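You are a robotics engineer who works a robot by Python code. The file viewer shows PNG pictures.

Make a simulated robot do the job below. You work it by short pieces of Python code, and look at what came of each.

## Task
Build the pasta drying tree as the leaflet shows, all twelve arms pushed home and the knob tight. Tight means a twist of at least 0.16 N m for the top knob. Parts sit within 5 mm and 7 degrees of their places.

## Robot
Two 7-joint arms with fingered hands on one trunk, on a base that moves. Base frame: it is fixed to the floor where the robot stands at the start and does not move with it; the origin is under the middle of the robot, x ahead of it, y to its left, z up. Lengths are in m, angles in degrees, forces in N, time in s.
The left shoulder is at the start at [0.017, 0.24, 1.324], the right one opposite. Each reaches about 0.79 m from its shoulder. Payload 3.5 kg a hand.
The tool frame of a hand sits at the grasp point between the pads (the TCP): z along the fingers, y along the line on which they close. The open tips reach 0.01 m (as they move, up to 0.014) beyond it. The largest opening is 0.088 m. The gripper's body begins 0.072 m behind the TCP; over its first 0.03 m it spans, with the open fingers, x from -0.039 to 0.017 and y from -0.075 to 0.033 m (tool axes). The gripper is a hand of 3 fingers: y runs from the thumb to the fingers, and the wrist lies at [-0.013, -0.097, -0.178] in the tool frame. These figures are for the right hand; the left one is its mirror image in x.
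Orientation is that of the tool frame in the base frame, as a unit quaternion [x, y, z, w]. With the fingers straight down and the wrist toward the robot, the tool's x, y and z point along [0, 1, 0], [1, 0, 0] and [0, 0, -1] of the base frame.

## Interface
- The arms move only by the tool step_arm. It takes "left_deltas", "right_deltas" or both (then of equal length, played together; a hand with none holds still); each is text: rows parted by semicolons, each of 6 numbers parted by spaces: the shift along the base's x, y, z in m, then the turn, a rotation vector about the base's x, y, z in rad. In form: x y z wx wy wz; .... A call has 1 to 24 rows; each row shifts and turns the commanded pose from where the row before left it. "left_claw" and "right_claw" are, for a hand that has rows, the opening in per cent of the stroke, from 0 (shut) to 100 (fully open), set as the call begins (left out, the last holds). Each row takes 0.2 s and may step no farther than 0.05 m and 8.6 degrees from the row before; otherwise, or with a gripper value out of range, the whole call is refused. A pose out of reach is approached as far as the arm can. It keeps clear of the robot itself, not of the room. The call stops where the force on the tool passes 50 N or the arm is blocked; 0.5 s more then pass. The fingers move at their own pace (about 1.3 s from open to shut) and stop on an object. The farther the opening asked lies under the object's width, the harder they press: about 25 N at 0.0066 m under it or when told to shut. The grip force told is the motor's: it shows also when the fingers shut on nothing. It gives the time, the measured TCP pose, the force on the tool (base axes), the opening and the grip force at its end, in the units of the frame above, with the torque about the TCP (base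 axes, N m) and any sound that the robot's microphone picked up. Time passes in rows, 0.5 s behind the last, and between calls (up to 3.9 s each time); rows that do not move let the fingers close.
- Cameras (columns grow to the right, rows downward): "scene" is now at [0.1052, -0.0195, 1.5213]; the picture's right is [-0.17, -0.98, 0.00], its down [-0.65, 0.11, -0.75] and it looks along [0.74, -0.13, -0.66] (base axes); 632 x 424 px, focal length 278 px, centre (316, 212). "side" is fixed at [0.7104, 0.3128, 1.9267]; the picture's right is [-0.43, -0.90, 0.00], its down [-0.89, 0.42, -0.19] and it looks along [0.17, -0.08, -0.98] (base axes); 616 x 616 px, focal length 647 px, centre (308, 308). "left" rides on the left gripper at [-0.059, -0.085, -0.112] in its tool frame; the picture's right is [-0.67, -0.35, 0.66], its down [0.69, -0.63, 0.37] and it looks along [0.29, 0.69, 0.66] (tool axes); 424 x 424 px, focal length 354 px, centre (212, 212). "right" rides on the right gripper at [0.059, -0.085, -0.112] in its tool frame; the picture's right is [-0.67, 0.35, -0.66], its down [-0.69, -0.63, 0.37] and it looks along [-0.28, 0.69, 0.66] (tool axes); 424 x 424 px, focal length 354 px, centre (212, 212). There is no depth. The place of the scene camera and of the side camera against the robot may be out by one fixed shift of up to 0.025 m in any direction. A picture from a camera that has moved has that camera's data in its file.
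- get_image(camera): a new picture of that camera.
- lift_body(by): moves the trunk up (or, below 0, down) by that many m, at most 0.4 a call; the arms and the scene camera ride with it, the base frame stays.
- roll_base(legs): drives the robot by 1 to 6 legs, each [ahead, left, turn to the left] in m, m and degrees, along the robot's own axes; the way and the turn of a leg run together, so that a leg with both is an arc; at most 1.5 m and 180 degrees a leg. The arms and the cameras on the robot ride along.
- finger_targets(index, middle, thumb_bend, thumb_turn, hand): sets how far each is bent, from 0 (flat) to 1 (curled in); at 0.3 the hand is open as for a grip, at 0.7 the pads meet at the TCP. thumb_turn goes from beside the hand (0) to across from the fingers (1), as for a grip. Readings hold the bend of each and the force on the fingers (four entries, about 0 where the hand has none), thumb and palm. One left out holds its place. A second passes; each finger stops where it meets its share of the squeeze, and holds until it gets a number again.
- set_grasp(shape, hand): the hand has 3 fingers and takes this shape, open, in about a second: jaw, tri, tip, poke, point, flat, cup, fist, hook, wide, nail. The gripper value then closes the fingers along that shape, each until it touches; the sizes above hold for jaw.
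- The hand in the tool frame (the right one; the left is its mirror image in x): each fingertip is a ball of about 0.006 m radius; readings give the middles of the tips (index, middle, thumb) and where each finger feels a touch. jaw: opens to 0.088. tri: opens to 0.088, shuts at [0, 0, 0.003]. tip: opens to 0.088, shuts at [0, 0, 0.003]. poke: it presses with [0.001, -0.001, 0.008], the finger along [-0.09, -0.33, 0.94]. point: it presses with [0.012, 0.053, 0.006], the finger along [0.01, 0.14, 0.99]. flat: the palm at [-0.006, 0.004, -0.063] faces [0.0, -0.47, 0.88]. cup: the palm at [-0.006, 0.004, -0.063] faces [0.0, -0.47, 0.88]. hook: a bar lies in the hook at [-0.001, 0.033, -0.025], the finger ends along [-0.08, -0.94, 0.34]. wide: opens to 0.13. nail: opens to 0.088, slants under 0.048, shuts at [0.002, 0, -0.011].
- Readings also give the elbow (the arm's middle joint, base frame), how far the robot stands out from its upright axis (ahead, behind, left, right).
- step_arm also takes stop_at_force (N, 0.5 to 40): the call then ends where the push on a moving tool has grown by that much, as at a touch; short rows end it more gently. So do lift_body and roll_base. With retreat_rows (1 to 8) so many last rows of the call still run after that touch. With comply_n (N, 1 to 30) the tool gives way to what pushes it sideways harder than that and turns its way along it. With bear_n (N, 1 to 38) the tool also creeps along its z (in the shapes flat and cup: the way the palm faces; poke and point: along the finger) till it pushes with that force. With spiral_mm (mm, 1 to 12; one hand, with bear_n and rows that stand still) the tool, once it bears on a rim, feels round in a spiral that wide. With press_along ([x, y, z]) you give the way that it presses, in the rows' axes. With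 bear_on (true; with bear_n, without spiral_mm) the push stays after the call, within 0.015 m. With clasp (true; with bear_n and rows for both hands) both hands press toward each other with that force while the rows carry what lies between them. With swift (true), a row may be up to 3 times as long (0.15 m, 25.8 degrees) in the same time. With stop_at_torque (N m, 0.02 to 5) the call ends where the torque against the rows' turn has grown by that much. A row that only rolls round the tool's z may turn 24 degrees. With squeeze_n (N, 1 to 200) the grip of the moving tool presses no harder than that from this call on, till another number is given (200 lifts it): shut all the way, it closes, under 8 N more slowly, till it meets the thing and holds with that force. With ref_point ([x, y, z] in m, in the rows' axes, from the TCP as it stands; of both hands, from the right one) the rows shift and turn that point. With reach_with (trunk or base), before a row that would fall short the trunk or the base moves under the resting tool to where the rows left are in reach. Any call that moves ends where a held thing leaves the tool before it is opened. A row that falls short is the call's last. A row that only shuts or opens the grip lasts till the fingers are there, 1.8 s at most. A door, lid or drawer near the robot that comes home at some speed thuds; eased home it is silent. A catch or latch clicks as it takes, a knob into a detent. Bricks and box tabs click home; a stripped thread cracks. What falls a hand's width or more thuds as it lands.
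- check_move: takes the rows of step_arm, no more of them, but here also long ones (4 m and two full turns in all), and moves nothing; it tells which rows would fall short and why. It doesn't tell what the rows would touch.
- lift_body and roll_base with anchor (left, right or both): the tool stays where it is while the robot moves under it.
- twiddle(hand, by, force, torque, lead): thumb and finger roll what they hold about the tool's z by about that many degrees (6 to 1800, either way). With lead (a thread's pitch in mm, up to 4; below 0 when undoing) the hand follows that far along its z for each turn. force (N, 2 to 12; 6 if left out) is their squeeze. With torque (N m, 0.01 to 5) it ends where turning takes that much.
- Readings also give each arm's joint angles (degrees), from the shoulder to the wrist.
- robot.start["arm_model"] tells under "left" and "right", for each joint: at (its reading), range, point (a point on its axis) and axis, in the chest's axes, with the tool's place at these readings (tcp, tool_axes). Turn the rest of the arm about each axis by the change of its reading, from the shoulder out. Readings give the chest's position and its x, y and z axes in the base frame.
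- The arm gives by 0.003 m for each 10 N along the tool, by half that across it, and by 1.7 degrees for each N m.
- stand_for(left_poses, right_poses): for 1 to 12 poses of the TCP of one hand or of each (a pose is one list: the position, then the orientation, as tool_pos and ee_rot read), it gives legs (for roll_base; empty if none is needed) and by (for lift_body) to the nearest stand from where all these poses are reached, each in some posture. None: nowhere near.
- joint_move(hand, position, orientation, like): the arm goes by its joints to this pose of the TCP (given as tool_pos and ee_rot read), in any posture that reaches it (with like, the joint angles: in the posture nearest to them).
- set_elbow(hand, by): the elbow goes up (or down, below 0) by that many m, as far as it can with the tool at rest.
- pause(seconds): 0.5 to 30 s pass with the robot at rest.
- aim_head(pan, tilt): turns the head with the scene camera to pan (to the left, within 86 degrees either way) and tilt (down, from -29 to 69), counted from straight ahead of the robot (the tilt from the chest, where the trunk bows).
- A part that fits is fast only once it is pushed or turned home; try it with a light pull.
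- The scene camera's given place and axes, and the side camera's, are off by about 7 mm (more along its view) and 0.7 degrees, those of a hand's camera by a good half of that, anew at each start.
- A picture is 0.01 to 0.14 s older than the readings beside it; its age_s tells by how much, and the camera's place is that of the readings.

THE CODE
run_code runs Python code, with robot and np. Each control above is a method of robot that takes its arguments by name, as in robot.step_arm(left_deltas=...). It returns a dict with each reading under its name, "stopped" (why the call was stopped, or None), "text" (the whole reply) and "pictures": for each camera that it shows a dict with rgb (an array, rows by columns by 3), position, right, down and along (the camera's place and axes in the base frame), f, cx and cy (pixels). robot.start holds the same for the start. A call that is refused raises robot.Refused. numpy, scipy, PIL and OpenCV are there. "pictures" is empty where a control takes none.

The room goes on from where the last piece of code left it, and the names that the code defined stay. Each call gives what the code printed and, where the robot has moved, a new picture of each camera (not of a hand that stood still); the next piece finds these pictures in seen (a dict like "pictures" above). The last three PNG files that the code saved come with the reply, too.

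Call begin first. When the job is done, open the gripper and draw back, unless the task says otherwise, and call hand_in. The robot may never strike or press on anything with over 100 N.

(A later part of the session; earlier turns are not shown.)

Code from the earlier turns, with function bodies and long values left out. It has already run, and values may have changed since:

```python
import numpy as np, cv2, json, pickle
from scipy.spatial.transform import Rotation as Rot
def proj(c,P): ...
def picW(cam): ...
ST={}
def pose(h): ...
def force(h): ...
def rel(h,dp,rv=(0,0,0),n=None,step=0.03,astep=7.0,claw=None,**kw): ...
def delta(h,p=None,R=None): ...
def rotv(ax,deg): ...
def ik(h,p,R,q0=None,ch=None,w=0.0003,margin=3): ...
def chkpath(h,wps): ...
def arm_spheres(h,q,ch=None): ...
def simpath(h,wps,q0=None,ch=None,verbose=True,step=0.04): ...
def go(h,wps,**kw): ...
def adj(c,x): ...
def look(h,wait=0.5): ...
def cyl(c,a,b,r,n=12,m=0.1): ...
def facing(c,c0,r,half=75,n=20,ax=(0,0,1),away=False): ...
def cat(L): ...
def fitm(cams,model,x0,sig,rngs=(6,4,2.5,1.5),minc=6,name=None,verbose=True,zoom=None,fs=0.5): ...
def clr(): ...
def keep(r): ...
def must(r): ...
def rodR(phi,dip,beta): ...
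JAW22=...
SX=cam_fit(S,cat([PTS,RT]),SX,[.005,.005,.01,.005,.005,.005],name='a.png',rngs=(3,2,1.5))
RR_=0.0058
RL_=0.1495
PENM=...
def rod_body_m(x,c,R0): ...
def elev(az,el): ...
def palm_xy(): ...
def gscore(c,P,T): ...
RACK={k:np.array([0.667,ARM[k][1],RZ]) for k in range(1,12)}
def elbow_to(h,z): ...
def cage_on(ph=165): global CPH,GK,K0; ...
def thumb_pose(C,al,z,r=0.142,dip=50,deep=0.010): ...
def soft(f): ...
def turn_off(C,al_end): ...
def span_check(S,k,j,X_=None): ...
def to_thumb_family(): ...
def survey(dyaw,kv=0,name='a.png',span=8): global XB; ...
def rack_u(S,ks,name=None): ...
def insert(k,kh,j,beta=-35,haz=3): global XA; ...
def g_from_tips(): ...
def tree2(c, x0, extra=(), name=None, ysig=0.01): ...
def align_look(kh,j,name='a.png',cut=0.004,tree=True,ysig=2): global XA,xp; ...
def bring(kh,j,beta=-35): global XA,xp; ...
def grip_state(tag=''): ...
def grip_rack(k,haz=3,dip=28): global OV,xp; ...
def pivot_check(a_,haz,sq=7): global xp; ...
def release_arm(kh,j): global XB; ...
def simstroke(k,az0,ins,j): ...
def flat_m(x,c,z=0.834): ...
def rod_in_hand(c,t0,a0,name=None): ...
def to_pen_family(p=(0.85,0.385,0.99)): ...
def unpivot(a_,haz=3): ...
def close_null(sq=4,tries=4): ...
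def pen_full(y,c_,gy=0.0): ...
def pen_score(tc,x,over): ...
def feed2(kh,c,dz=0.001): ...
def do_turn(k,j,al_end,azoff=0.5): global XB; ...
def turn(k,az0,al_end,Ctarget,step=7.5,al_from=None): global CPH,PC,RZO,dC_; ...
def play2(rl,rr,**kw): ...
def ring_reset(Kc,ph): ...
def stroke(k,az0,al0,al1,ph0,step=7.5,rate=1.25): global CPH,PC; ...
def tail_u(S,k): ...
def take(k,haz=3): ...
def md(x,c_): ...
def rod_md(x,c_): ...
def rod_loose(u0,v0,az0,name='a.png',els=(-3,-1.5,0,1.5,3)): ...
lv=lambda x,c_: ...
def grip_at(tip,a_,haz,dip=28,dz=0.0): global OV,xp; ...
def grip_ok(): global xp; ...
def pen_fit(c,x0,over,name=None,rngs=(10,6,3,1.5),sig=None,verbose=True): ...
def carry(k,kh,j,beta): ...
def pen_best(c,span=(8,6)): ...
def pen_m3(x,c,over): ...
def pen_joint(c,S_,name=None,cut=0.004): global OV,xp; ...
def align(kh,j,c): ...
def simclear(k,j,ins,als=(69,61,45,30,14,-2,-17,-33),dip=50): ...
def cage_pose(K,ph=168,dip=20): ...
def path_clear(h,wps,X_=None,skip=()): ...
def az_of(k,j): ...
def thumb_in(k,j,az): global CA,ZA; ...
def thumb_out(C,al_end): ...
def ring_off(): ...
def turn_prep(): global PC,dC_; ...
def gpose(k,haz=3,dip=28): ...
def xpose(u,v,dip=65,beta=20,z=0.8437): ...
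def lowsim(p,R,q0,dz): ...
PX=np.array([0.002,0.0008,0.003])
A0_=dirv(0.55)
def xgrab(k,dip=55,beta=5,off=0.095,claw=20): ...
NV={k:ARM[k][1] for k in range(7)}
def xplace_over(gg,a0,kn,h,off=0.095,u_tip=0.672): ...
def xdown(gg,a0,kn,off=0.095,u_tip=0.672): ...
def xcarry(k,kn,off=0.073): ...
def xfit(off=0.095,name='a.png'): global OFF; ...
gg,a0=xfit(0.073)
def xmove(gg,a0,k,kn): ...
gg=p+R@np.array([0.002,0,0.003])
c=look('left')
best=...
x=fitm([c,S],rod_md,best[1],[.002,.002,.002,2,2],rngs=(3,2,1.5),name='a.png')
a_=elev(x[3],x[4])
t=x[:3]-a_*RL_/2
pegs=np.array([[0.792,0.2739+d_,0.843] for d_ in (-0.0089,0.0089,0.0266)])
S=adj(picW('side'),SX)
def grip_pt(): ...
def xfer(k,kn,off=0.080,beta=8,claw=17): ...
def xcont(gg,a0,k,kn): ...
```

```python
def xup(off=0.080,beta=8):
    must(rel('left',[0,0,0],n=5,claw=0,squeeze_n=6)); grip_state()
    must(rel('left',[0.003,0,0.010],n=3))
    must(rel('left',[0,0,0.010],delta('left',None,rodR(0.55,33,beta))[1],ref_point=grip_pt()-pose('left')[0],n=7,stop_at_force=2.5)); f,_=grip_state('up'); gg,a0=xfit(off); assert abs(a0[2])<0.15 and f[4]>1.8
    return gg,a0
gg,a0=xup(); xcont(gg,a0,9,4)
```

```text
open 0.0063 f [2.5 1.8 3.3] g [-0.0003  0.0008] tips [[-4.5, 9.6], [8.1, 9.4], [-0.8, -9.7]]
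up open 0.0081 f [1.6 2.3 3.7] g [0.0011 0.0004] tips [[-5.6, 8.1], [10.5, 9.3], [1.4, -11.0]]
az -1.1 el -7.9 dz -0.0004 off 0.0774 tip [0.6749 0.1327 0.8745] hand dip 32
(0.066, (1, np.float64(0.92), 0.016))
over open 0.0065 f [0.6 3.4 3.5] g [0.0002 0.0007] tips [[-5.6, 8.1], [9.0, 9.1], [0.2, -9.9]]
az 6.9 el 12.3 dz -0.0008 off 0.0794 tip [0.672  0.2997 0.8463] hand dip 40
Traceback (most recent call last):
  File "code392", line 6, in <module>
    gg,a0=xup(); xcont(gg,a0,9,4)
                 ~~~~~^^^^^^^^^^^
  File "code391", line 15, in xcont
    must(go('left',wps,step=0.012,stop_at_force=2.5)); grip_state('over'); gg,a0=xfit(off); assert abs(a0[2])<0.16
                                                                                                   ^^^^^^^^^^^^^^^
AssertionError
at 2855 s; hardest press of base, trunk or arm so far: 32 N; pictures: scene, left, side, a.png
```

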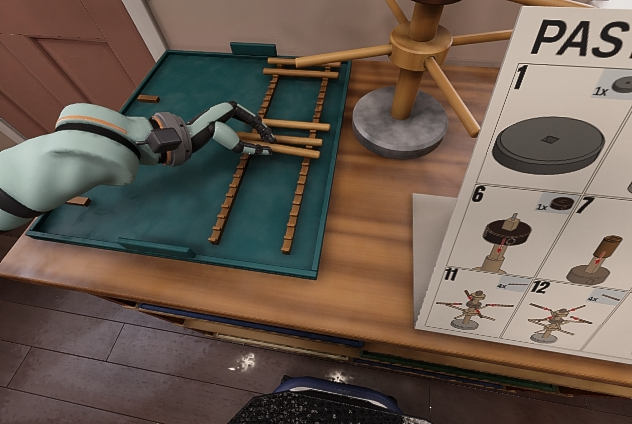

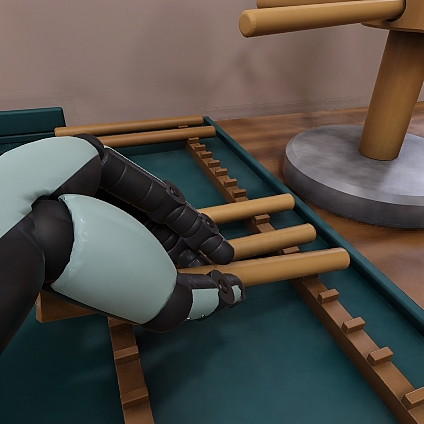

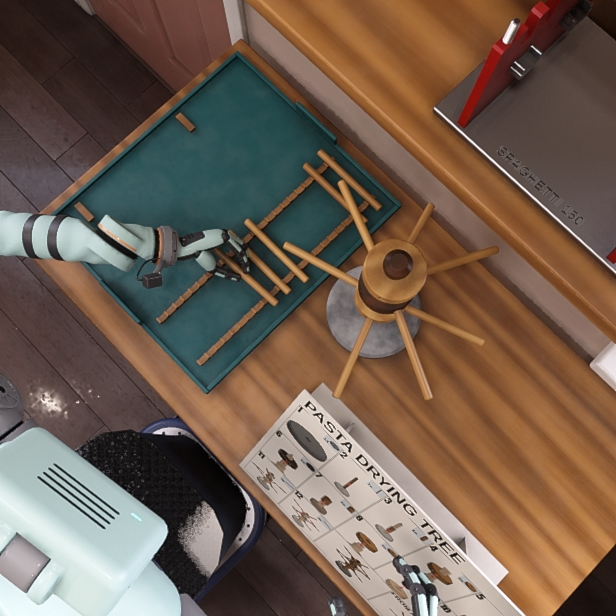

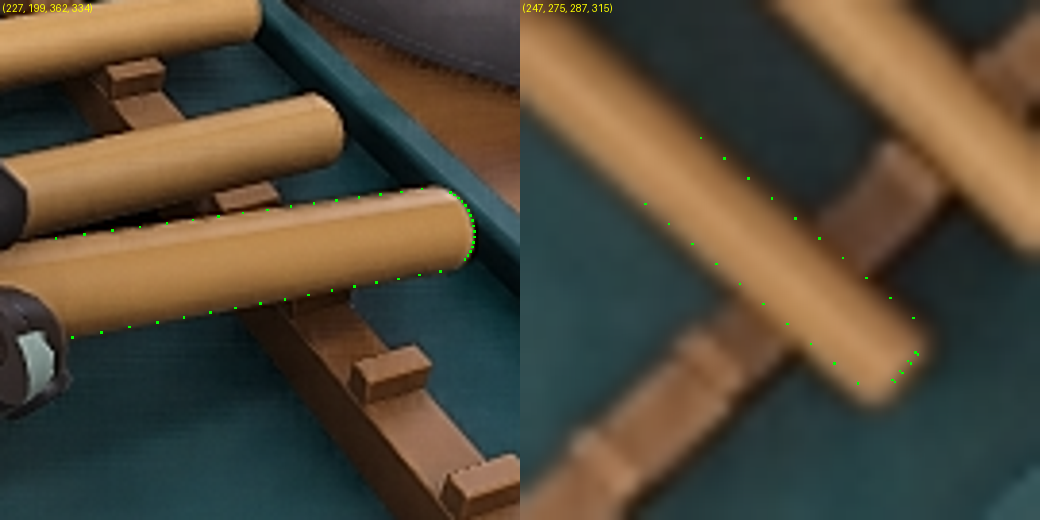

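```python
def xset(gg,a0,k,kn):
    for it in range(3):
        tgt=np.array([0.673,NV[kn]+0.0003,0.8437+0.018])+A0_*OFF
        if abs(a0[2])<0.06 and abs(a0[1]-A0_[1])<0.02 and np.linalg.norm((tgt-gg)[:2])<0.0015: break
        if a0[2]>0.06: must(rel('left',[0,0,max(0,tgt[2]-gg[2])],np.arcsin(a0[2])*np.array([0,1.,0]),ref_point=gg-pose('left')[0],n=4,stop_at_force=2.5))
        else: must(rel('left',tgt-gg,np.radians([0,0,0.55-np.degrees(np.arctan2(a0[1],a0[0]))]),ref_point=gg-pose('left')[0],n=4,stop_at_force=2.5))
        gg,a0=xfit(OFF)
    grip_state()
    dip=np.degrees(np.arcsin(-pose('left')[1][2,2]))
    must(rel('left',[0,0,0.853-gg[2]],n=4,stop_at_force=2))
    must(rel('left',[0,0,-0.002],np.radians(52-dip)*np.array([0,-1.,0]),ref_point=grip_pt()-pose('left')[0],n=7,stop_at_force=2.5)); g_,a_=xfit(OFF)
    nose=g_-a_*(g_[0]-0.692); assert nose[2]<0.8462 and abs(nose[1]-NV[kn])<0.003,('nose',nose)
    r=rel('left',[0,NV[kn]+0.0012-g_[1],0.8437-g_[2]],n=6,stop_at_force=1.5); grip_state('down')
    must(rel('left',[0,0,0],n=4,claw=16,squeeze_n=200))
    must(rel('left',[0.008,0.001,0.022],n=5,stop_at_force=2)); must(rel('left',[0.04,0.005,0.02],n=3,stop_at_force=2))
    RACK.pop(k); RACK[kn]=np.array([0.673,NV[kn],0.8437])
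gg,a0=xfit(OFF); xset(gg,a0,9,4)
```

```text
az 6.8 el 12.3 dz -0.0008 off 0.0793 tip [0.6721 0.2998 0.8463] hand dip 40
az 6.3 el 1.1 dz -0.0009 off 0.0791 tip [0.6717 0.3009 0.8604] hand dip 28
az 0.7 el 2.0 dz -0.0007 off 0.0785 tip [0.6735 0.308  0.859 ] hand dip 28
 open 0.0066 f [0.8 3.6 4. ] g [0.0002 0.0007] tips [[-5.6, 8.1], [9.0, 9.1], [0.2, -9.9]]
az 1.3 el 5.9 dz -0.0023 off 0.0786 tip [0.6726 0.3079 0.8412] hand dip 52
down open 0.0089 f [1.3 2.4 3. ] g [0.0009 0.0002] tips [[-4.2, 8.2], [8.9, 9.1], [-0.1, -10.0]]
at 2869 s; hardest press of base, trunk or arm so far: 32 N; pictures: scene, left, side, a.png
```

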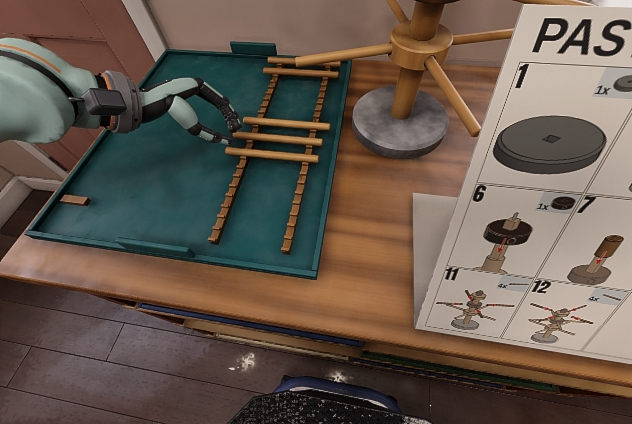

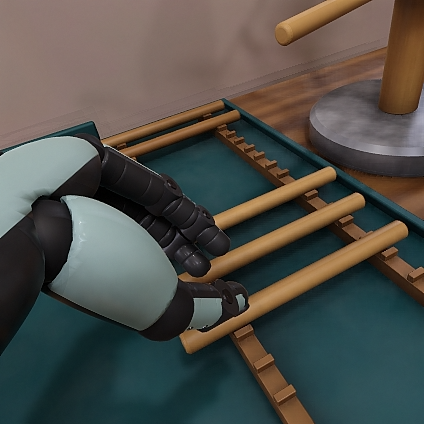

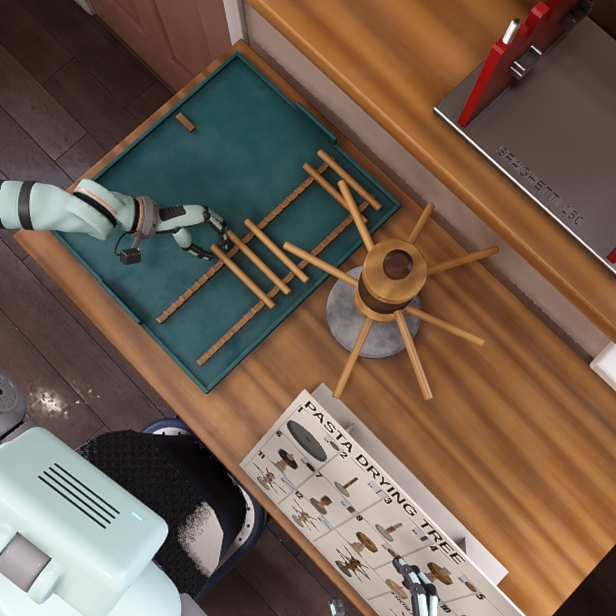

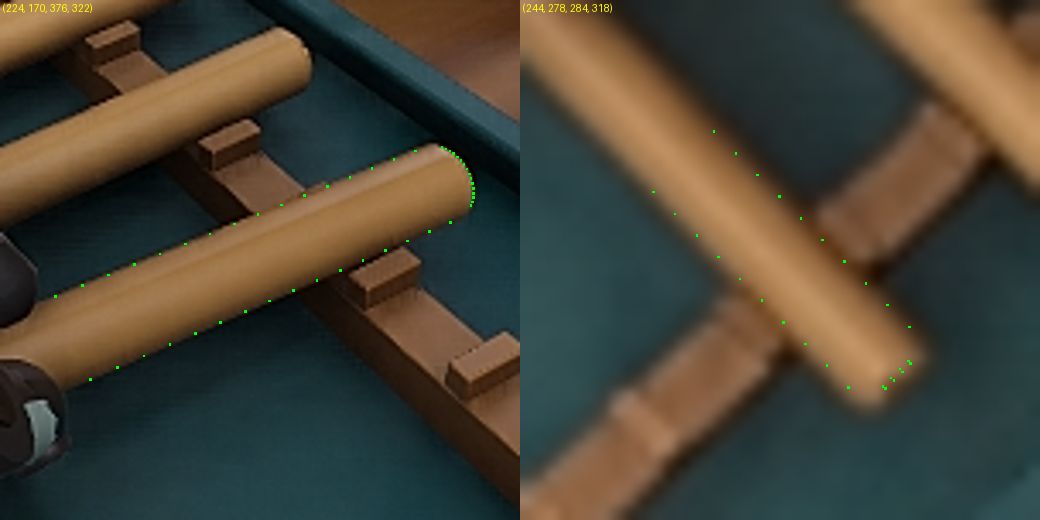

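```python
def xgrab(k,dip=55,beta=5,off=0.095,claw=20):
    tip=RACK[k]; g=tip+A0_*off; R=rodR(0.55,dip,beta); p=g-R@PX
    wps=[(p+[0.03,0.01,0.05],R),(p+[0.008,0,0.02],R)]
    m=path_clear('left',wps+[(p,R)]); print('clear',m); assert m[0]>0.015
    must(go('left',wps,claw=claw,squeeze_n=200,stop_at_force=3))
    c=look('left'); c['mask']=JAW22; Rrod=rotv([0,0,1],0.55)
    x=fitm([c],lambda x,c: rod_body_m(x,c,Rrod),np.r_[tip,0,0,0],[.00005,.003,.00005,.001,.0005,.004],rngs=(6,4,2.5,1.5),verbose=False,name='b.png')
    g2=x[:3]+(Rot.from_rotvec(x[3:]).as_matrix()@Rrod)[:,0]*off; print('cam dv %.4f'%(g2[1]-g[1])); assert abs(g2[1]-g[1])<0.005; g[1]=0.4*g[1]+0.6*g2[1]
    r=rel('left',g-(c['tp']+c['tR']@PX),n=8,stop_at_force=1.8)
    if r['stopped']: print(ST['left_finger forces'],ST.get('left_touch'),pose('left')[0]-p); must(r)
    must(rel('left',[0,0,0],n=7,claw=0,squeeze_n=4)); f,_=grip_state('closed'); print(force('left').round(1))
    assert f[0]>0.5 and f[1]>0.5 and f[4]>1.2
def xover(kn):
    R1=rodR(-3,29,8); off=OFF; tgt=np.array([0.673,NV[kn]+0.0003,0.8437+0.022])+A0_*off; p,R=pose('left'); p1=tgt-R1@np.array([0.002,0,0.003])
    wps=[(np.r_[p[0]+0.008,p[1]+0.005,p1[2]+0.010],R1),(p1+[0.008,0,0.010],R1),(p1,R1)]
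    m=path_clear('left',wps); t=chkpath('left',wps+[(p1-[0,0,0.022],rodR(0.55,52,8))]); print(m); assert m[0]>0.012 and 'every row' in t,t
    must(go('left',wps,step=0.012,stop_at_force=2.5)); grip_state('over'); return xfit(off)
xgrab(10,50,8,0.080,17); gg,a0=xup(); gg,a0=xover(3); xset(gg,a0,10,3)
```

```text
clear (0.055, (2, np.float64(1.0), 0.024))
cam dv -0.0047
closed open 0.0048 f [3.1 2.2 4.6] g [-0.0013  0.0008] tips [[-5.9, 10.1], [8.8, 8.8], [-0.2, -10.5]]
[ 0.3 -1.5  0.2]
 open 0.0052 f [5.  2.7 6.2] g [0.     0.0008] tips [[-5.3, 9.6], [9.1, 9.8], [-0.2, -10.5]]
up open 0.0052 f [4.2 2.  6.3] g [0.     0.0008] tips [[-5.3, 9.6], [9.1, 9.8], [-0.2, -10.5]]
az 3.7 el 8.0 dz -0.0002 off 0.0736 tip [0.6794 0.0907 0.8516] hand dip 33
(0.065, (1, np.float64(0.82), 0.016))
over open 0.007 f [4.5 1.1 5.7] g [-0.0005  0.0011] tips [[-6.4, 9.5], [9.1, 9.8], [-0.1, -10.3]]
az -7.0 el -8.0 dz 0.0023 off 0.0652 tip [0.683  0.3529 0.8775] hand dip 29
az 2.8 el 8.9 dz -0.0024 off 0.0636 tip [0.6757 0.3436 0.8471] hand dip 28
az 3.0 el 7.1 dz -0.0037 off 0.0556 tip [0.6853 0.3426 0.853 ] hand dip 20
STOPPED: stopped in row 3 (left hand): the arm was blocked (hand on something outside); the commanded pose is now the m
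NOTE: the left wrist leant on something, up to 68 N
Traceback (most recent call last):
  File "code394", line 18, in <module>
    xgrab(10,50,8,0.080,17); gg,a0=xup(); gg,a0=xover(3); xset(gg,a0,10,3)
                                                          ~~~~^^^^^^^^^^^^
  File "code393", line 5, in xset
    if a0[2]>0.06: must(rel('left',[0,0,max(0,tgt[2]-gg[2])],np.arcsin(a0[2])*np.array([0,1.,0]),ref_point=gg-pose('left')[0],n=4,stop_at_force=2.5))
                   ~~~~^^^^^^^^^^^^^^^^^^^^^^^^^^^^^^^^^^^^^^^^^^^^^^^^^^^^^^^^^^^^^^^^^^^^^^^^^^^^^^^^^^^^^^^^^^^^^^^^^^^^^^^^^^^^^^^^^^^^^^^^^^^^^^
  File "code130", line 2, in must
    assert r is not None and not r['stopped'], 'stopped or not run'
           ^^^^^^^^^^^^^^^^^^^^^^^^^^^^^^^^^^
AssertionError: stopped or not run
at 2906 s; hardest press of base, trunk or arm so far: 65 N; pictures: scene, left, side, b.png, a.png
```

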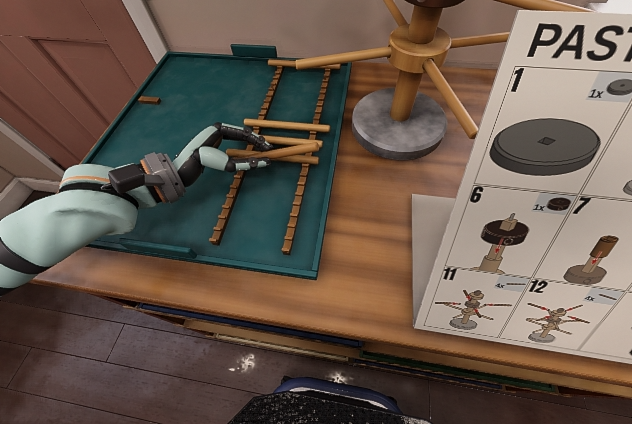

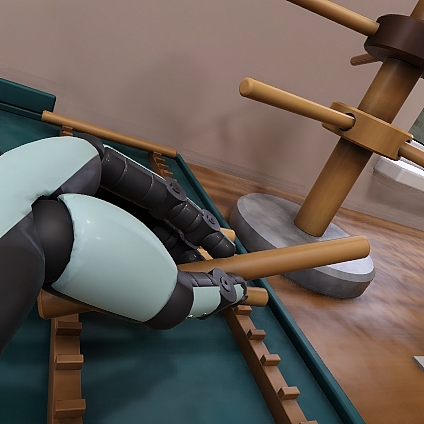

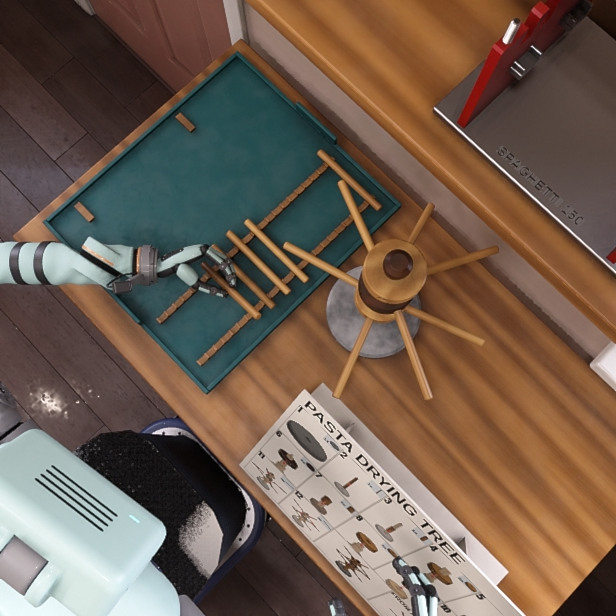

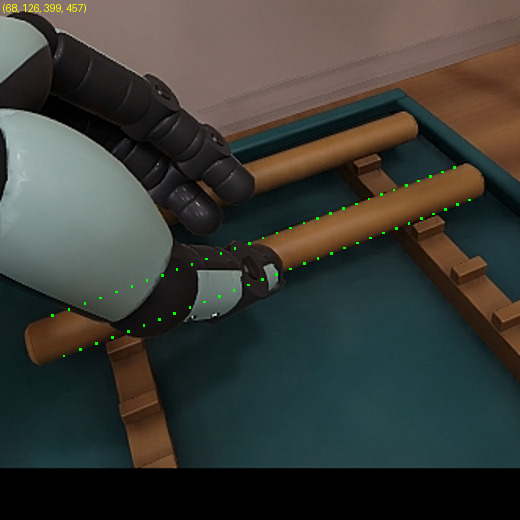

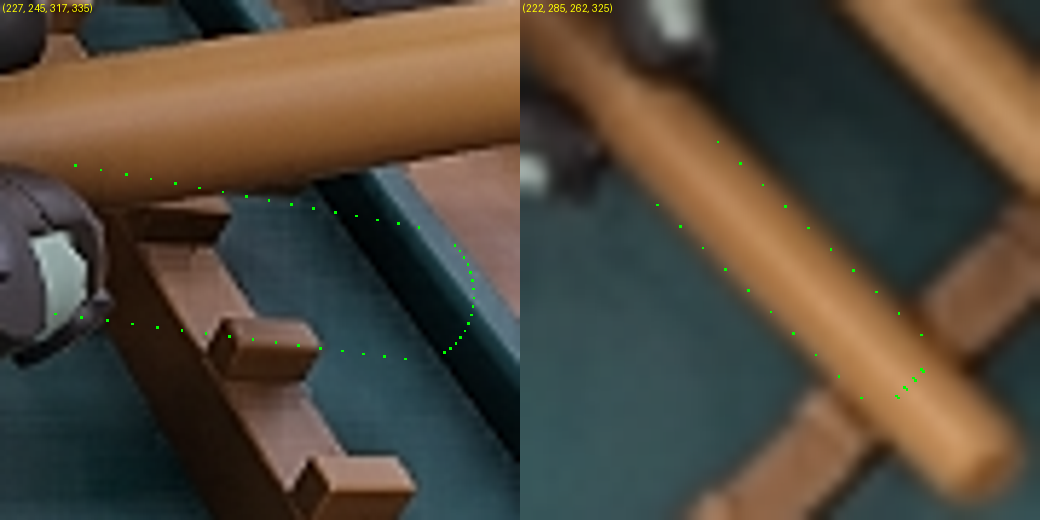

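```python
p,R=pose('left'); print(p,np.degrees(np.arcsin(-R[2,2])),force('left'),ST['left_finger forces']); clr()
r=rel('left',[0,0,0.006],delta('left',None,rodR(0,31,5))[1],ref_point=grip_pt()-p,n=6); print(force('left')); grip_state(); clr()
```

```text
[0.7416 0.3438 0.8838] 16.953133904413917 [-0.2533 -0.1258  0.5   ] [4.9, 0.9, 0.1, 0.0, 5.5, 0.1]
left {'counter': 0.03, 'wall': 0.315, 'shelf': 0.479, 'leaf': 0.227, 'tray': -0.002, 'post': 0.158} elbow [1.09 0.68 0.9 ]
right {'counter': 0.211, 'wall': 0.445, 'shelf': 0.272, 'leaf': 0.14, 'tray': 0.402, 'post': 0.258} elbow [0.05 0.68 1.09]
[ 0.5085  0.884  -0.2   ]
 open 0.0045 f [4.7 1.3 5.9] g [-0.0009  0.0008] tips [[-6.1, 9.1], [9.5, 7.9], [0.6, -10.2]]
left {'counter': 0.057, 'wall': 0.312, 'shelf': 0.445, 'leaf': 0.227, 'tray': 0.023, 'post': 0.15} elbow [1.11 0.65 0.96]
right {'counter': 0.211, 'wall': 0.444, 'shelf': 0.272, 'leaf': 0.138, 'tray': 0.401, 'post': 0.257} elbow [0.05 0.68 1.09]
at 2908 s; hardest press of base, trunk or arm so far: 65 N; pictures: scene, left, side
```

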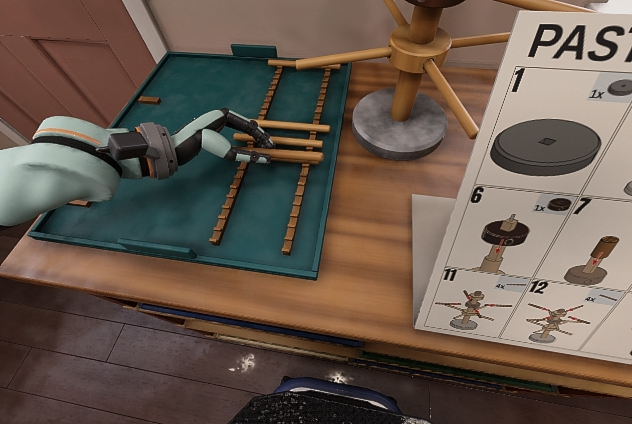

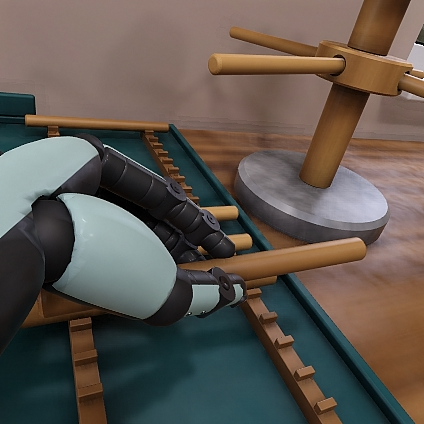

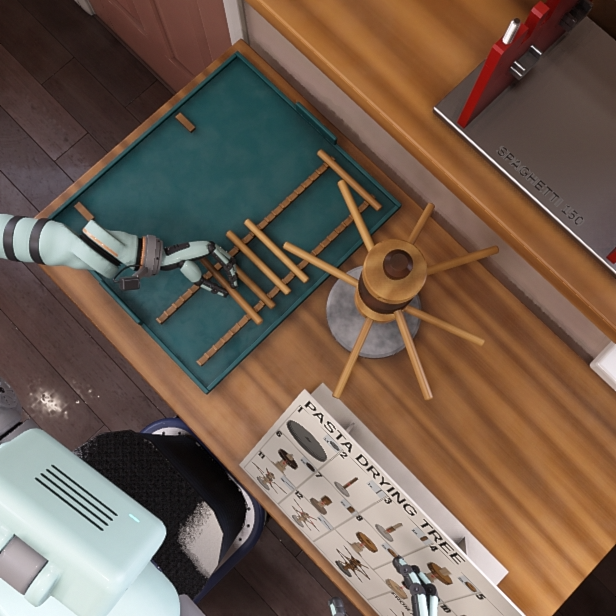

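```python
def xfit(off=0.080,name='a.png'):
    global OFF
    c=look('left'); c['mask']=PENM; g=c['tp']+c['tR']@np.array([0.002,0,0.003]); best=(-1,None)
    S=adj(picW('side'),SX); S.pop('mask',None); S['lead']=True
    def md(x,c_):
        a0=elev(x[0],x[1]); gg=g+[0,0,x[2]]; t=gg-a0*x[3]
        if c_.get('lead'): return cat([cyl(c_,t+a0*0.04,t+a0*0.003,0.0055,10,0.02),facing(c_,t+a0*0.0005,0.004,35,4,a0),facing(c_,t+a0*0.0005,0.004,35,4,a0,away=True)])
        return cat([cyl(c_,gg-a0*0.012,t+a0*0.002,RR_,16,0.02),facing(c_,t+a0*0.0007,RR_-0.0004,60,16,-a0)])
    L=[]
    for az_ in np.arange(-12,12.1,1.):
        for el in np.arange(-20,24,1.):
          for o in (0.076,0.079,0.082):
           for dz in (-0.001,0.0015):
            x=[az_,el,dz,o]; L.append((gscore(c,*md(x,c)),x))
    L.sort(key=lambda z:-z[0]); best=max([(s+0.7*gscore(S,*md(x,S)),x) for s,x in L[:25]],key=lambda z:z[0])
    x=fitm([c,S],md,best[1],[2,2,.001,.002],rngs=(3,2,1.5),name=name,verbose=False); OFF=x[3]
    a0=elev(x[0],x[1]); gg=g+[0,0,x[2]]; print('az %.1f el %.1f dz %.4f off %.4f'%tuple(x),'tip',(gg-a0*OFF).round(4),'hand dip %.0f'%np.degrees(np.arcsin(-c['tR'][2,2])),'score %.1f'%gscore(c,*md(x,c)))
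    assert 0.072<OFF<0.086
    return gg,a0
gg,a0=xfit()
```

```text
az -0.3 el -2.9 dz 0.0024 off 0.0796 tip [0.6597 0.3442 0.8938] hand dip 31 score 9.2
at 2909 s; hardest press of base, trunk or arm so far: 65 N; pictures: scene, side, a.png
```

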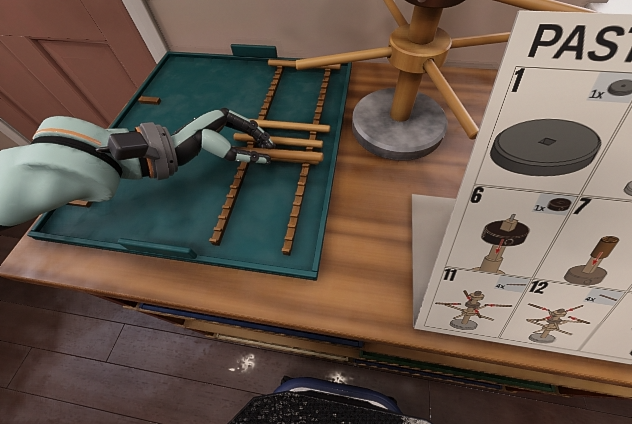

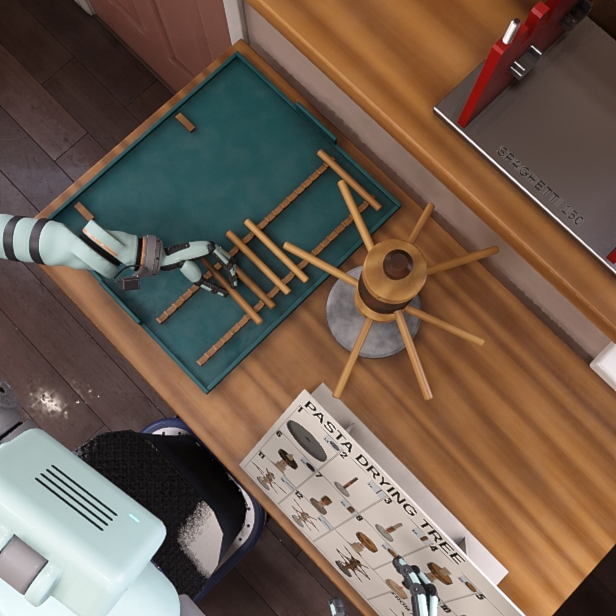

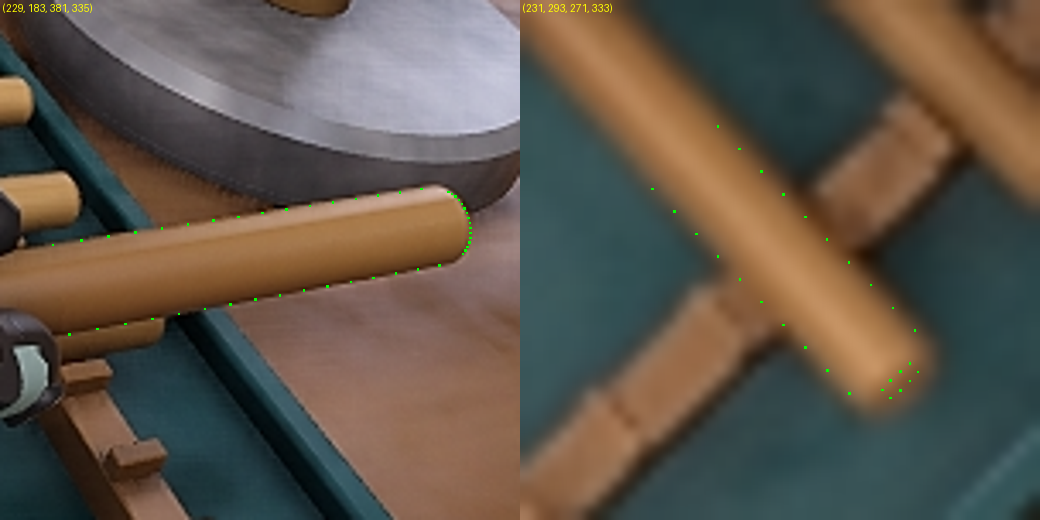

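```python
def wrist_low(p,R):
    q,e1,e2=ik('left',p,R); C,r=arm_spheres('left',q); m=r>0.03; return round(float((C[m,2]-r[m]).min()),3)
def xset(gg,a0,k,kn):
    # nose 10 deg down, over the notch, hand never flatter than now
    for h in (0.012,0.003):
        a1=elev(0.55,10); nose=np.array([0.692,NV[kn]+0.0004,0.8437+h]); tgt=nose+a1*(OFF-0.019)
        rv=np.cross(a0,a1); p,R=pose('left'); R1=Rot.from_rotvec(rv).as_matrix()@R; p1=tgt-R1@(R.T@(gg-p)); wl=wrist_low(p1,R1); dip=np.degrees(np.arcsin(-R1[2,2])); print('wrist low',wl,'dip %.0f'%dip)
        assert wl>0.862 and 32<dip<62
        must(go('left',[(p1,R1)],step=0.006,astep=3,stop_at_force=2)); gg,a0=xfit()
    must(rel('left',[0,0,-0.003],np.radians(max(0,52-dip))*np.array([0,-1.,0]),ref_point=grip_pt()-pose('left')[0],n=6,stop_at_force=2.5)); g_,a_=xfit()
    nose=g_-a_*(g_[0]-0.692); assert nose[2]<0.8465 and abs(nose[1]-NV[kn])<0.003,('nose',nose)
    r=rel('left',[0,NV[kn]+0.0012-g_[1],0.8437-g_[2]],n=6,stop_at_force=1.5); grip_state('down'); print(grip_pt())
    must(rel('left',[0,0,0],n=4,claw=16,squeeze_n=200))
    must(rel('left',[0.008,0.001,0.022],n=5,stop_at_force=2)); must(rel('left',[0.04,0.0,0.02],n=3,stop_at_force=2))
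    RACK.pop(k); RACK[kn]=np.array([0.673,NV[kn],0.8437])
xset(gg,a0,10,3)
```

```text
wrist low 0.888 dip 44
az 0.7 el 10.9 dz 0.0026 off 0.0800 tip [0.6724 0.3447 0.8508] hand dip 44 score 9.0
wrist low 0.877 dip 43
az -0.7 el 10.2 dz 0.0023 off 0.0814 tip [0.6731 0.3473 0.8422] hand dip 43 score 9.8
az 0.9 el 8.8 dz 0.0011 off 0.0803 tip [0.6734 0.345  0.8402] hand dip 52 score 8.6
STOPPED: stopped in row 6 (left hand): the force on the tool changed by as much as was asked; the commanded pose now li
down open 0.0059 f [4.2 1.6 5.3] g [0.0006 0.0007] tips [[-4.9, 9.4], [9.9, 9.6], [0.4, -10.6]]
[0.7515 0.3452 0.8458]
at 2922 s; hardest press of base, trunk or arm so far: 65 N; pictures: scene, left, side, a.png
```

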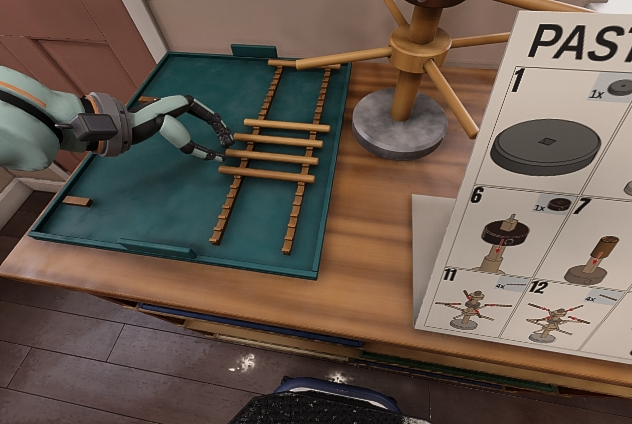

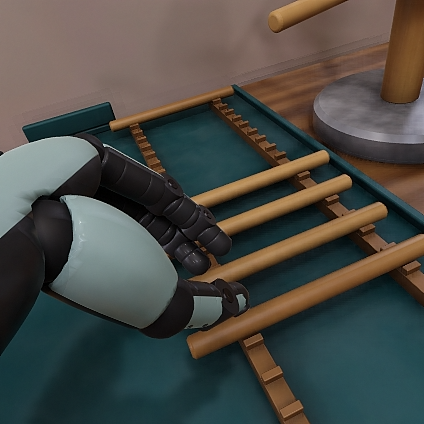

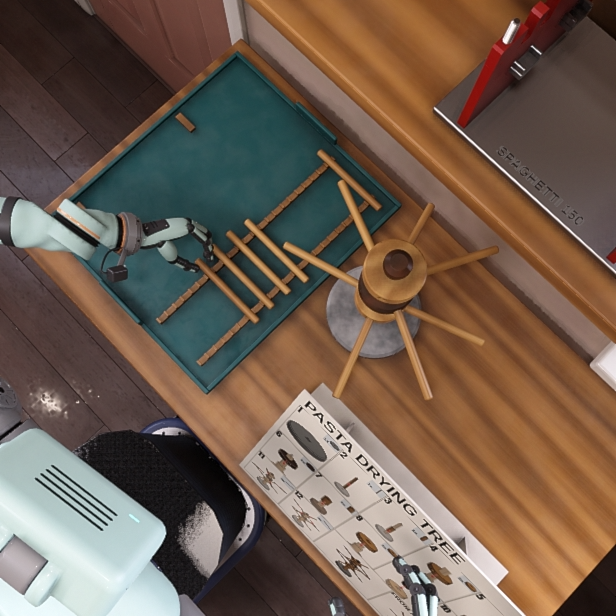

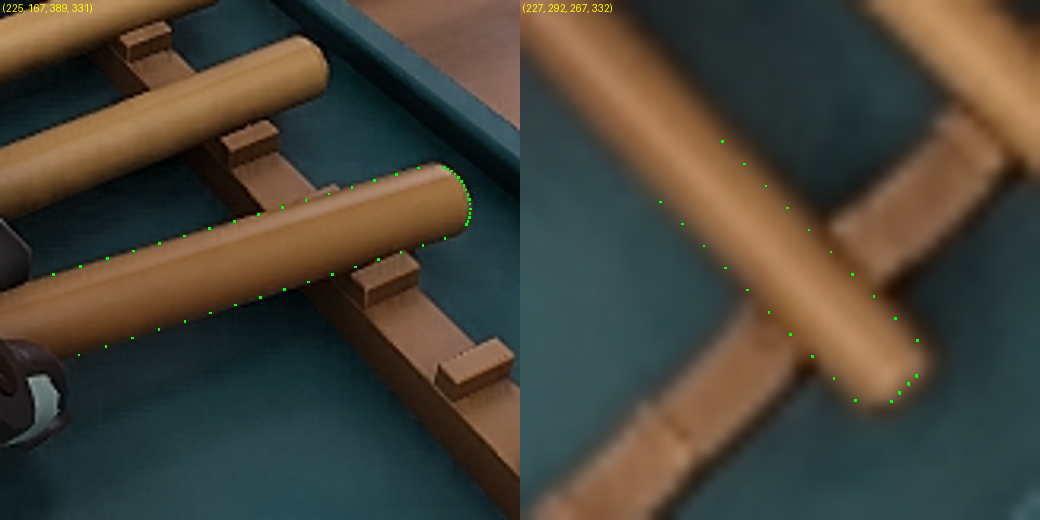

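```python
for kn in (2,):
    for dip,h in ((30,0.03),(44,0.022),(52,0)):
        p,R=xpose(0.753,NV[kn],dip,5,0.8437+h); print(dip,chkpath('left',[(p+[0,0,0.03],R),(p,R)])[:60],wrist_low(p,R))
RACK[11]=np.array([0.6692,0.0580,0.8452])
xgrab(11,50,10,0.080,17); gg,a0=xup(beta=10)
```

```text
30 every row is in reach
left fingertips at the last pose, as n 0.877
44 every row is in reach
left fingertips at the last pose, as n 0.889
52 every row is in reach
left fingertips at the last pose, as n 0.835
clear (0.076, (1, np.float64(1.0), 0.024))
cam dv -0.0009
closed open 0.0065 f [1.4 1.5 2.9] g [0.001 0.001] tips [[-4.8, 9.2], [8.9, 10.7], [-0.2, -9.9]]
[-0.4 -0.5  1.2]
 open 0.007 f [2.3 2.  3.8] g [0.0013 0.0011] tips [[-3.6, 9.7], [9.3, 10.4], [-0.3, -9.4]]
up open 0.0081 f [1.3 2.6 3.7] g [0.0011 0.001 ] tips [[-3.6, 9.7], [9.2, 10.2], [1.6, -9.9]]
az -0.9 el -9.8 dz -0.0002 off 0.0744 tip [0.6786 0.0617 0.877 ] hand dip 32 score 6.0
Traceback (most recent call last):
  File "code398", line 5, in <module>
    xgrab(11,50,10,0.080,17); gg,a0=xup(beta=10)
                                    ~~~^^^^^^^^^
  File "code392", line 4, in xup
    must(rel('left',[0,0,0.010],delta('left',None,rodR(0.55,33,beta))[1],ref_point=grip_pt()-pose('left')[0],n=7,stop_at_force=2.5)); f,_=grip_state('up'); gg,a0=xfit(off); assert abs(a0[2])<0.15 and f[4]>1.8
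                                                                                                                                                                                    ^^^^^^^^^^^^^^^^^^^^^^^^^^^^
AssertionError
at 2945 s; hardest press of base, trunk or arm so far: 65 N; pictures: scene, left, side, b.png, a.png
```

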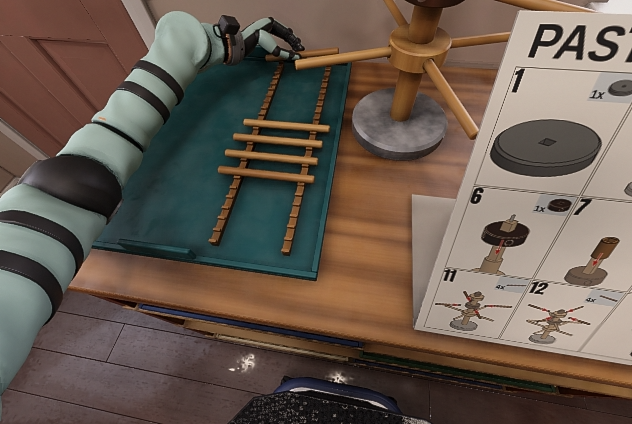

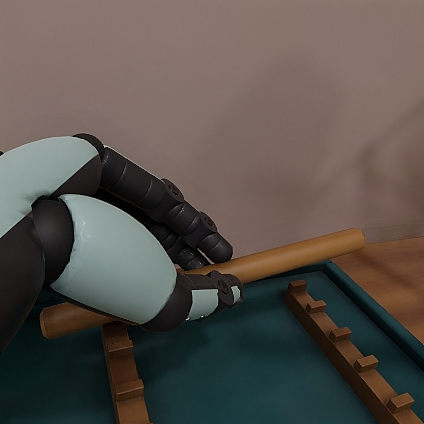

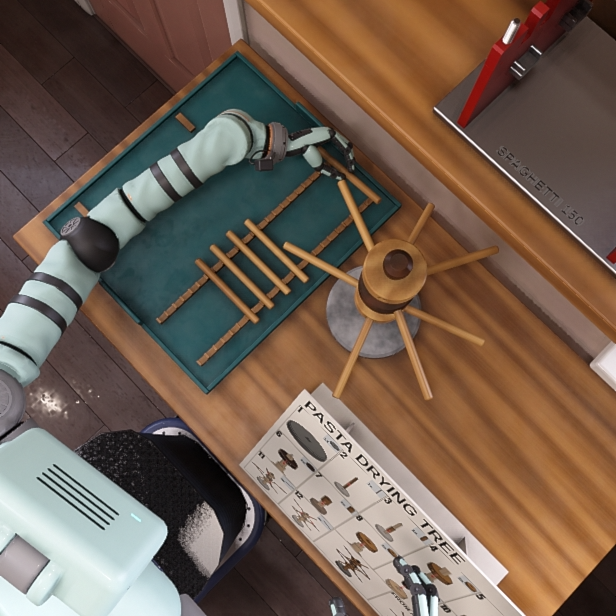

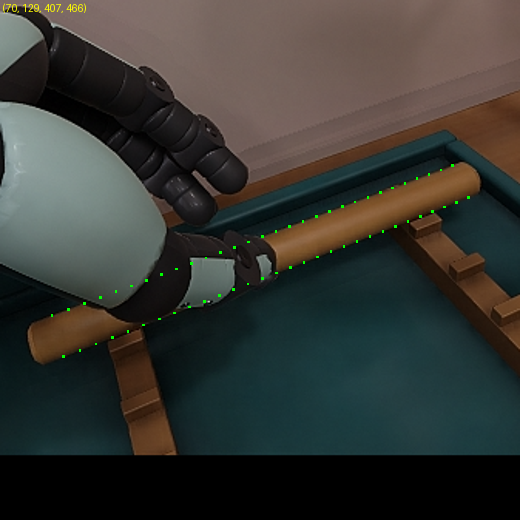

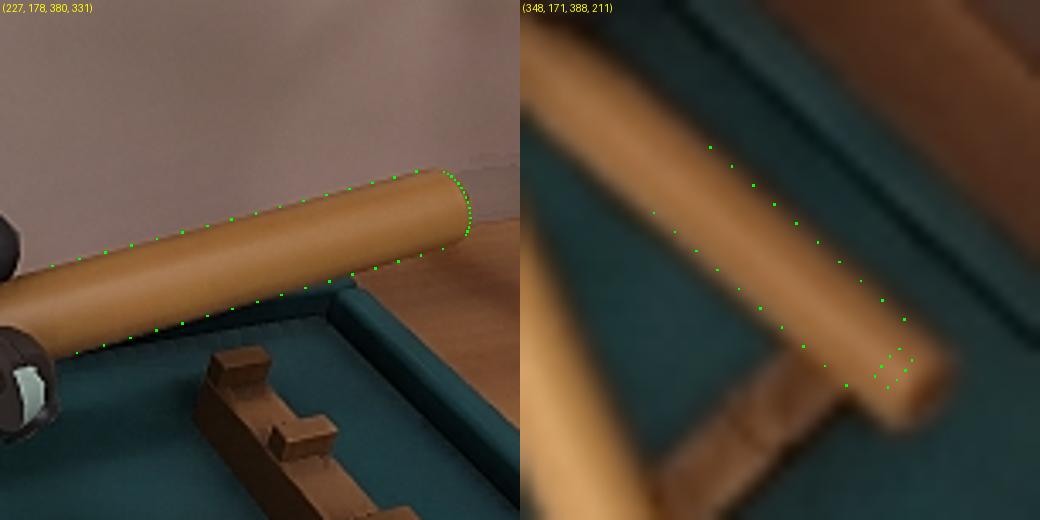

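```python
R1=rodR(-2,35,5); pm=np.array([0.762,0.17,0.878])
m=path_clear('left',[(pm,R1)]); print(m)
must(go('left',[(pose('left')[0]+[0.005,0.008,0.010],R1),(pm,R1)],step=0.012,stop_at_force=2.5)); grip_state()
must(keep(robot.lift_body(by=0.09,anchor='left'))); grip_state(); print(pose('left')[0],ST['left_joint angles']); clr()
gg,a0=xfit()
```

```text
(0.088, (0, np.float64(1.0), 0.012))
 open 0.0081 f [1.3 2.6 3.3] g [0.0017 0.0011] tips [[-3.9, 8.6], [9.2, 10.2], [1.1, -9.2]]
 open 0.007 f [0.9 2.7 3.1] g [0.0011 0.0013] tips [[-5.2, 8.1], [9.2, 10.2], [1.1, -9.2]]
[0.762  0.1693 0.8758] [48.8, 40.9, -26.5, 65.0, 112.9, -47.5, 19.2]
left {'counter': 0.043, 'wall': 0.14, 'shelf': 0.385, 'leaf': 0.309, 'tray': 0.009, 'post': 0.165} elbow [0.97 0.55 0.97]
right {'counter': 0.324, 'wall': 0.445, 'shelf': 0.238, 'leaf': 0.223, 'tray': 0.475, 'post': 0.3} elbow [0.05 0.73 1.2 ]
az 2.1 el 3.7 dz -0.0006 off 0.0792 tip [0.6831 0.1665 0.8672] hand dip 35 score 7.6
at 2952 s; hardest press of base, trunk or arm so far: 65 N; pictures: scene, right, left, side, a.png
```

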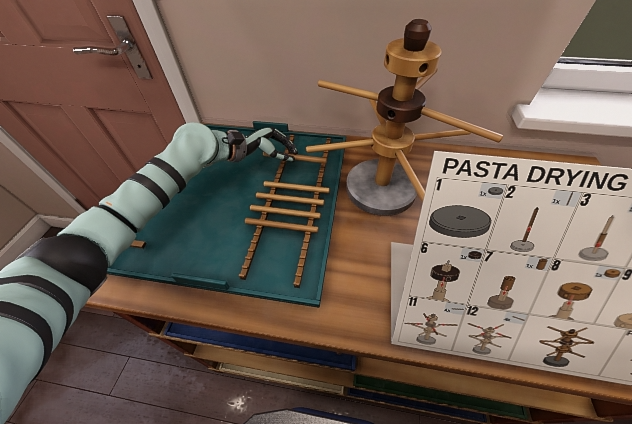

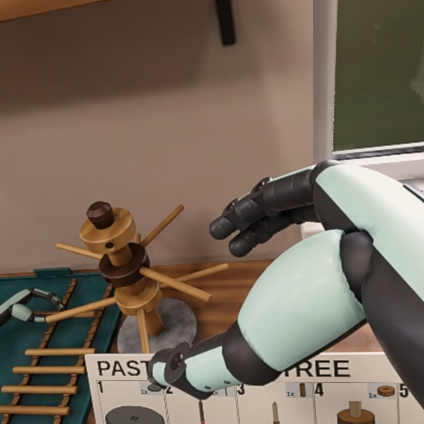

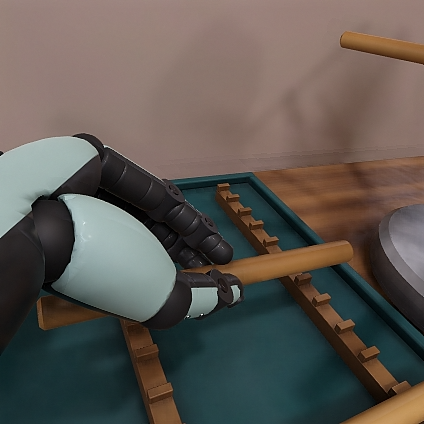

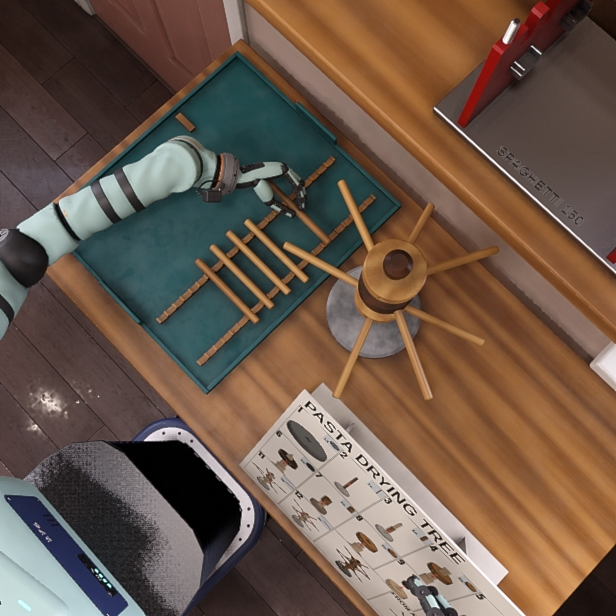

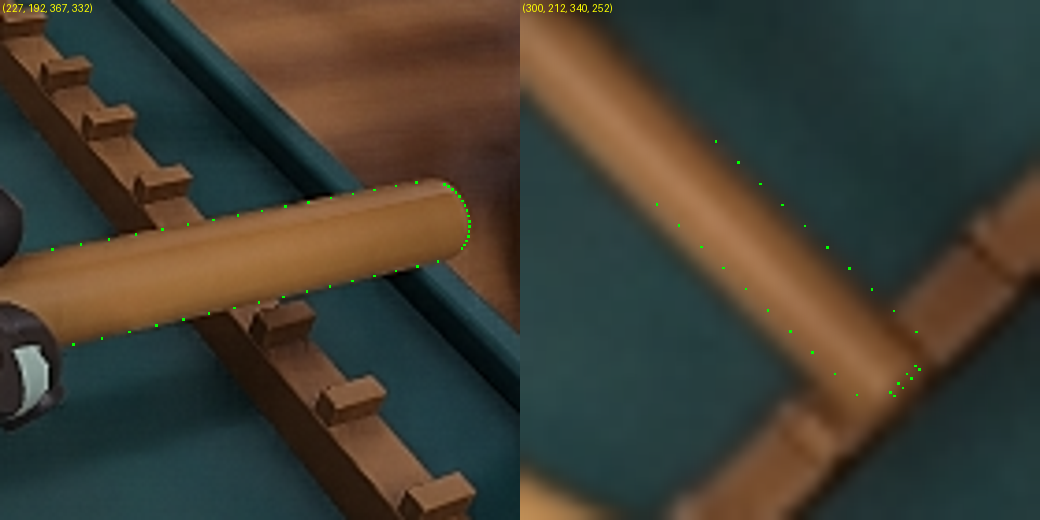

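```python
R1=rodR(-3,32,3); p1=np.array([0.673,NV[2]+0.0003,0.878])+A0_*OFF-R1@np.array([0.002,0,0.003])
wps=[(np.array([0.765,0.19,p1[2]+0.004]),R1),(p1+[0.008,0,0.004],R1),(p1,R1)]
print(path_clear('left',wps),chkpath('left',wps)[:40]); simpath('left',wps)
must(go('left',wps,step=0.012,stop_at_force=2.5)); grip_state('over'); clr(); gg,a0=xfit()
xset(gg,a0,11,2)
```

```text
(0.066, (1, np.float64(0.54), 0.016)) every row is in reach
left fingertips at
   [0.765 0.19  0.885] [ 46.  43. -26.  70. 116. -49.  22.] err 0.000 0.0 {'counter': 0.05, 'wall': 0.157, 'shelf': 0.385, 'leaf': 0.313, 'tray': 0.016, 'post': 0.166} elbow [0.99 0.56 0.97]
   [0.762 0.381 0.885] [ 13.  63. -21. 118.  94. -30.  44.] err 0.000 0.0 {'counter': 0.05, 'wall': 0.205, 'shelf': 0.398, 'leaf': 0.242, 'tray': 0.016, 'post': 0.163} elbow [1.08 0.72 0.98]
   [0.754 0.381 0.881] [ 14.  61. -22. 118.  91. -30.  46.] err 0.000 0.0 {'counter': 0.046, 'wall': 0.348, 'shelf': 0.465, 'leaf': 0.234, 'tray': 0.012, 'post': 0.173} elbow [1.07 0.71 0.98]
over open 0.0085 f [0.9 3.  3.4] g [0.0011 0.0017] tips [[-5.2, 8.1], [9.2, 10.2], [0.6, -8.4]]
left {'counter': 0.049, 'wall': 0.349, 'shelf': 0.464, 'leaf': 0.234, 'tray': 0.015, 'post': 0.174} elbow [1.08 0.71 0.98]
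right {'counter': 0.324, 'wall': 0.446, 'shelf': 0.238, 'leaf': 0.225, 'tray': 0.473, 'post': 0.299} elbow [0.05 0.73 1.2 ]
az 2.6 el 3.0 dz -0.0015 off 0.0799 tip [0.6724 0.3773 0.8725] hand dip 32 score 6.6
wrist low 0.886 dip 39
az 2.1 el 11.8 dz -0.0004 off 0.0805 tip [0.6736 0.3777 0.8509] hand dip 39 score 9.0
wrist low 0.873 dip 37
az 0.2 el 10.2 dz -0.0007 off 0.0796 tip [0.6731 0.3799 0.8434] hand dip 37 score 10.1
az -0.6 el 9.7 dz -0.0012 off 0.0785 tip [0.674  0.3804 0.8408] hand dip 52 score 9.6
STOPPED: stopped in row 4 (left hand): the force on the tool changed by as much as was asked; the commanded pose now li
down open 0.007 f [0.  0.6 1. ] g [0.0008 0.002 ] tips [[-5.2, 7.3], [9.2, 9.2], [0.7, -7.3]]
[0.7509 0.3814 0.851 ]
at 2975 s; hardest press of base, trunk or arm so far: 65 N; pictures: scene, left, side, a.png
```

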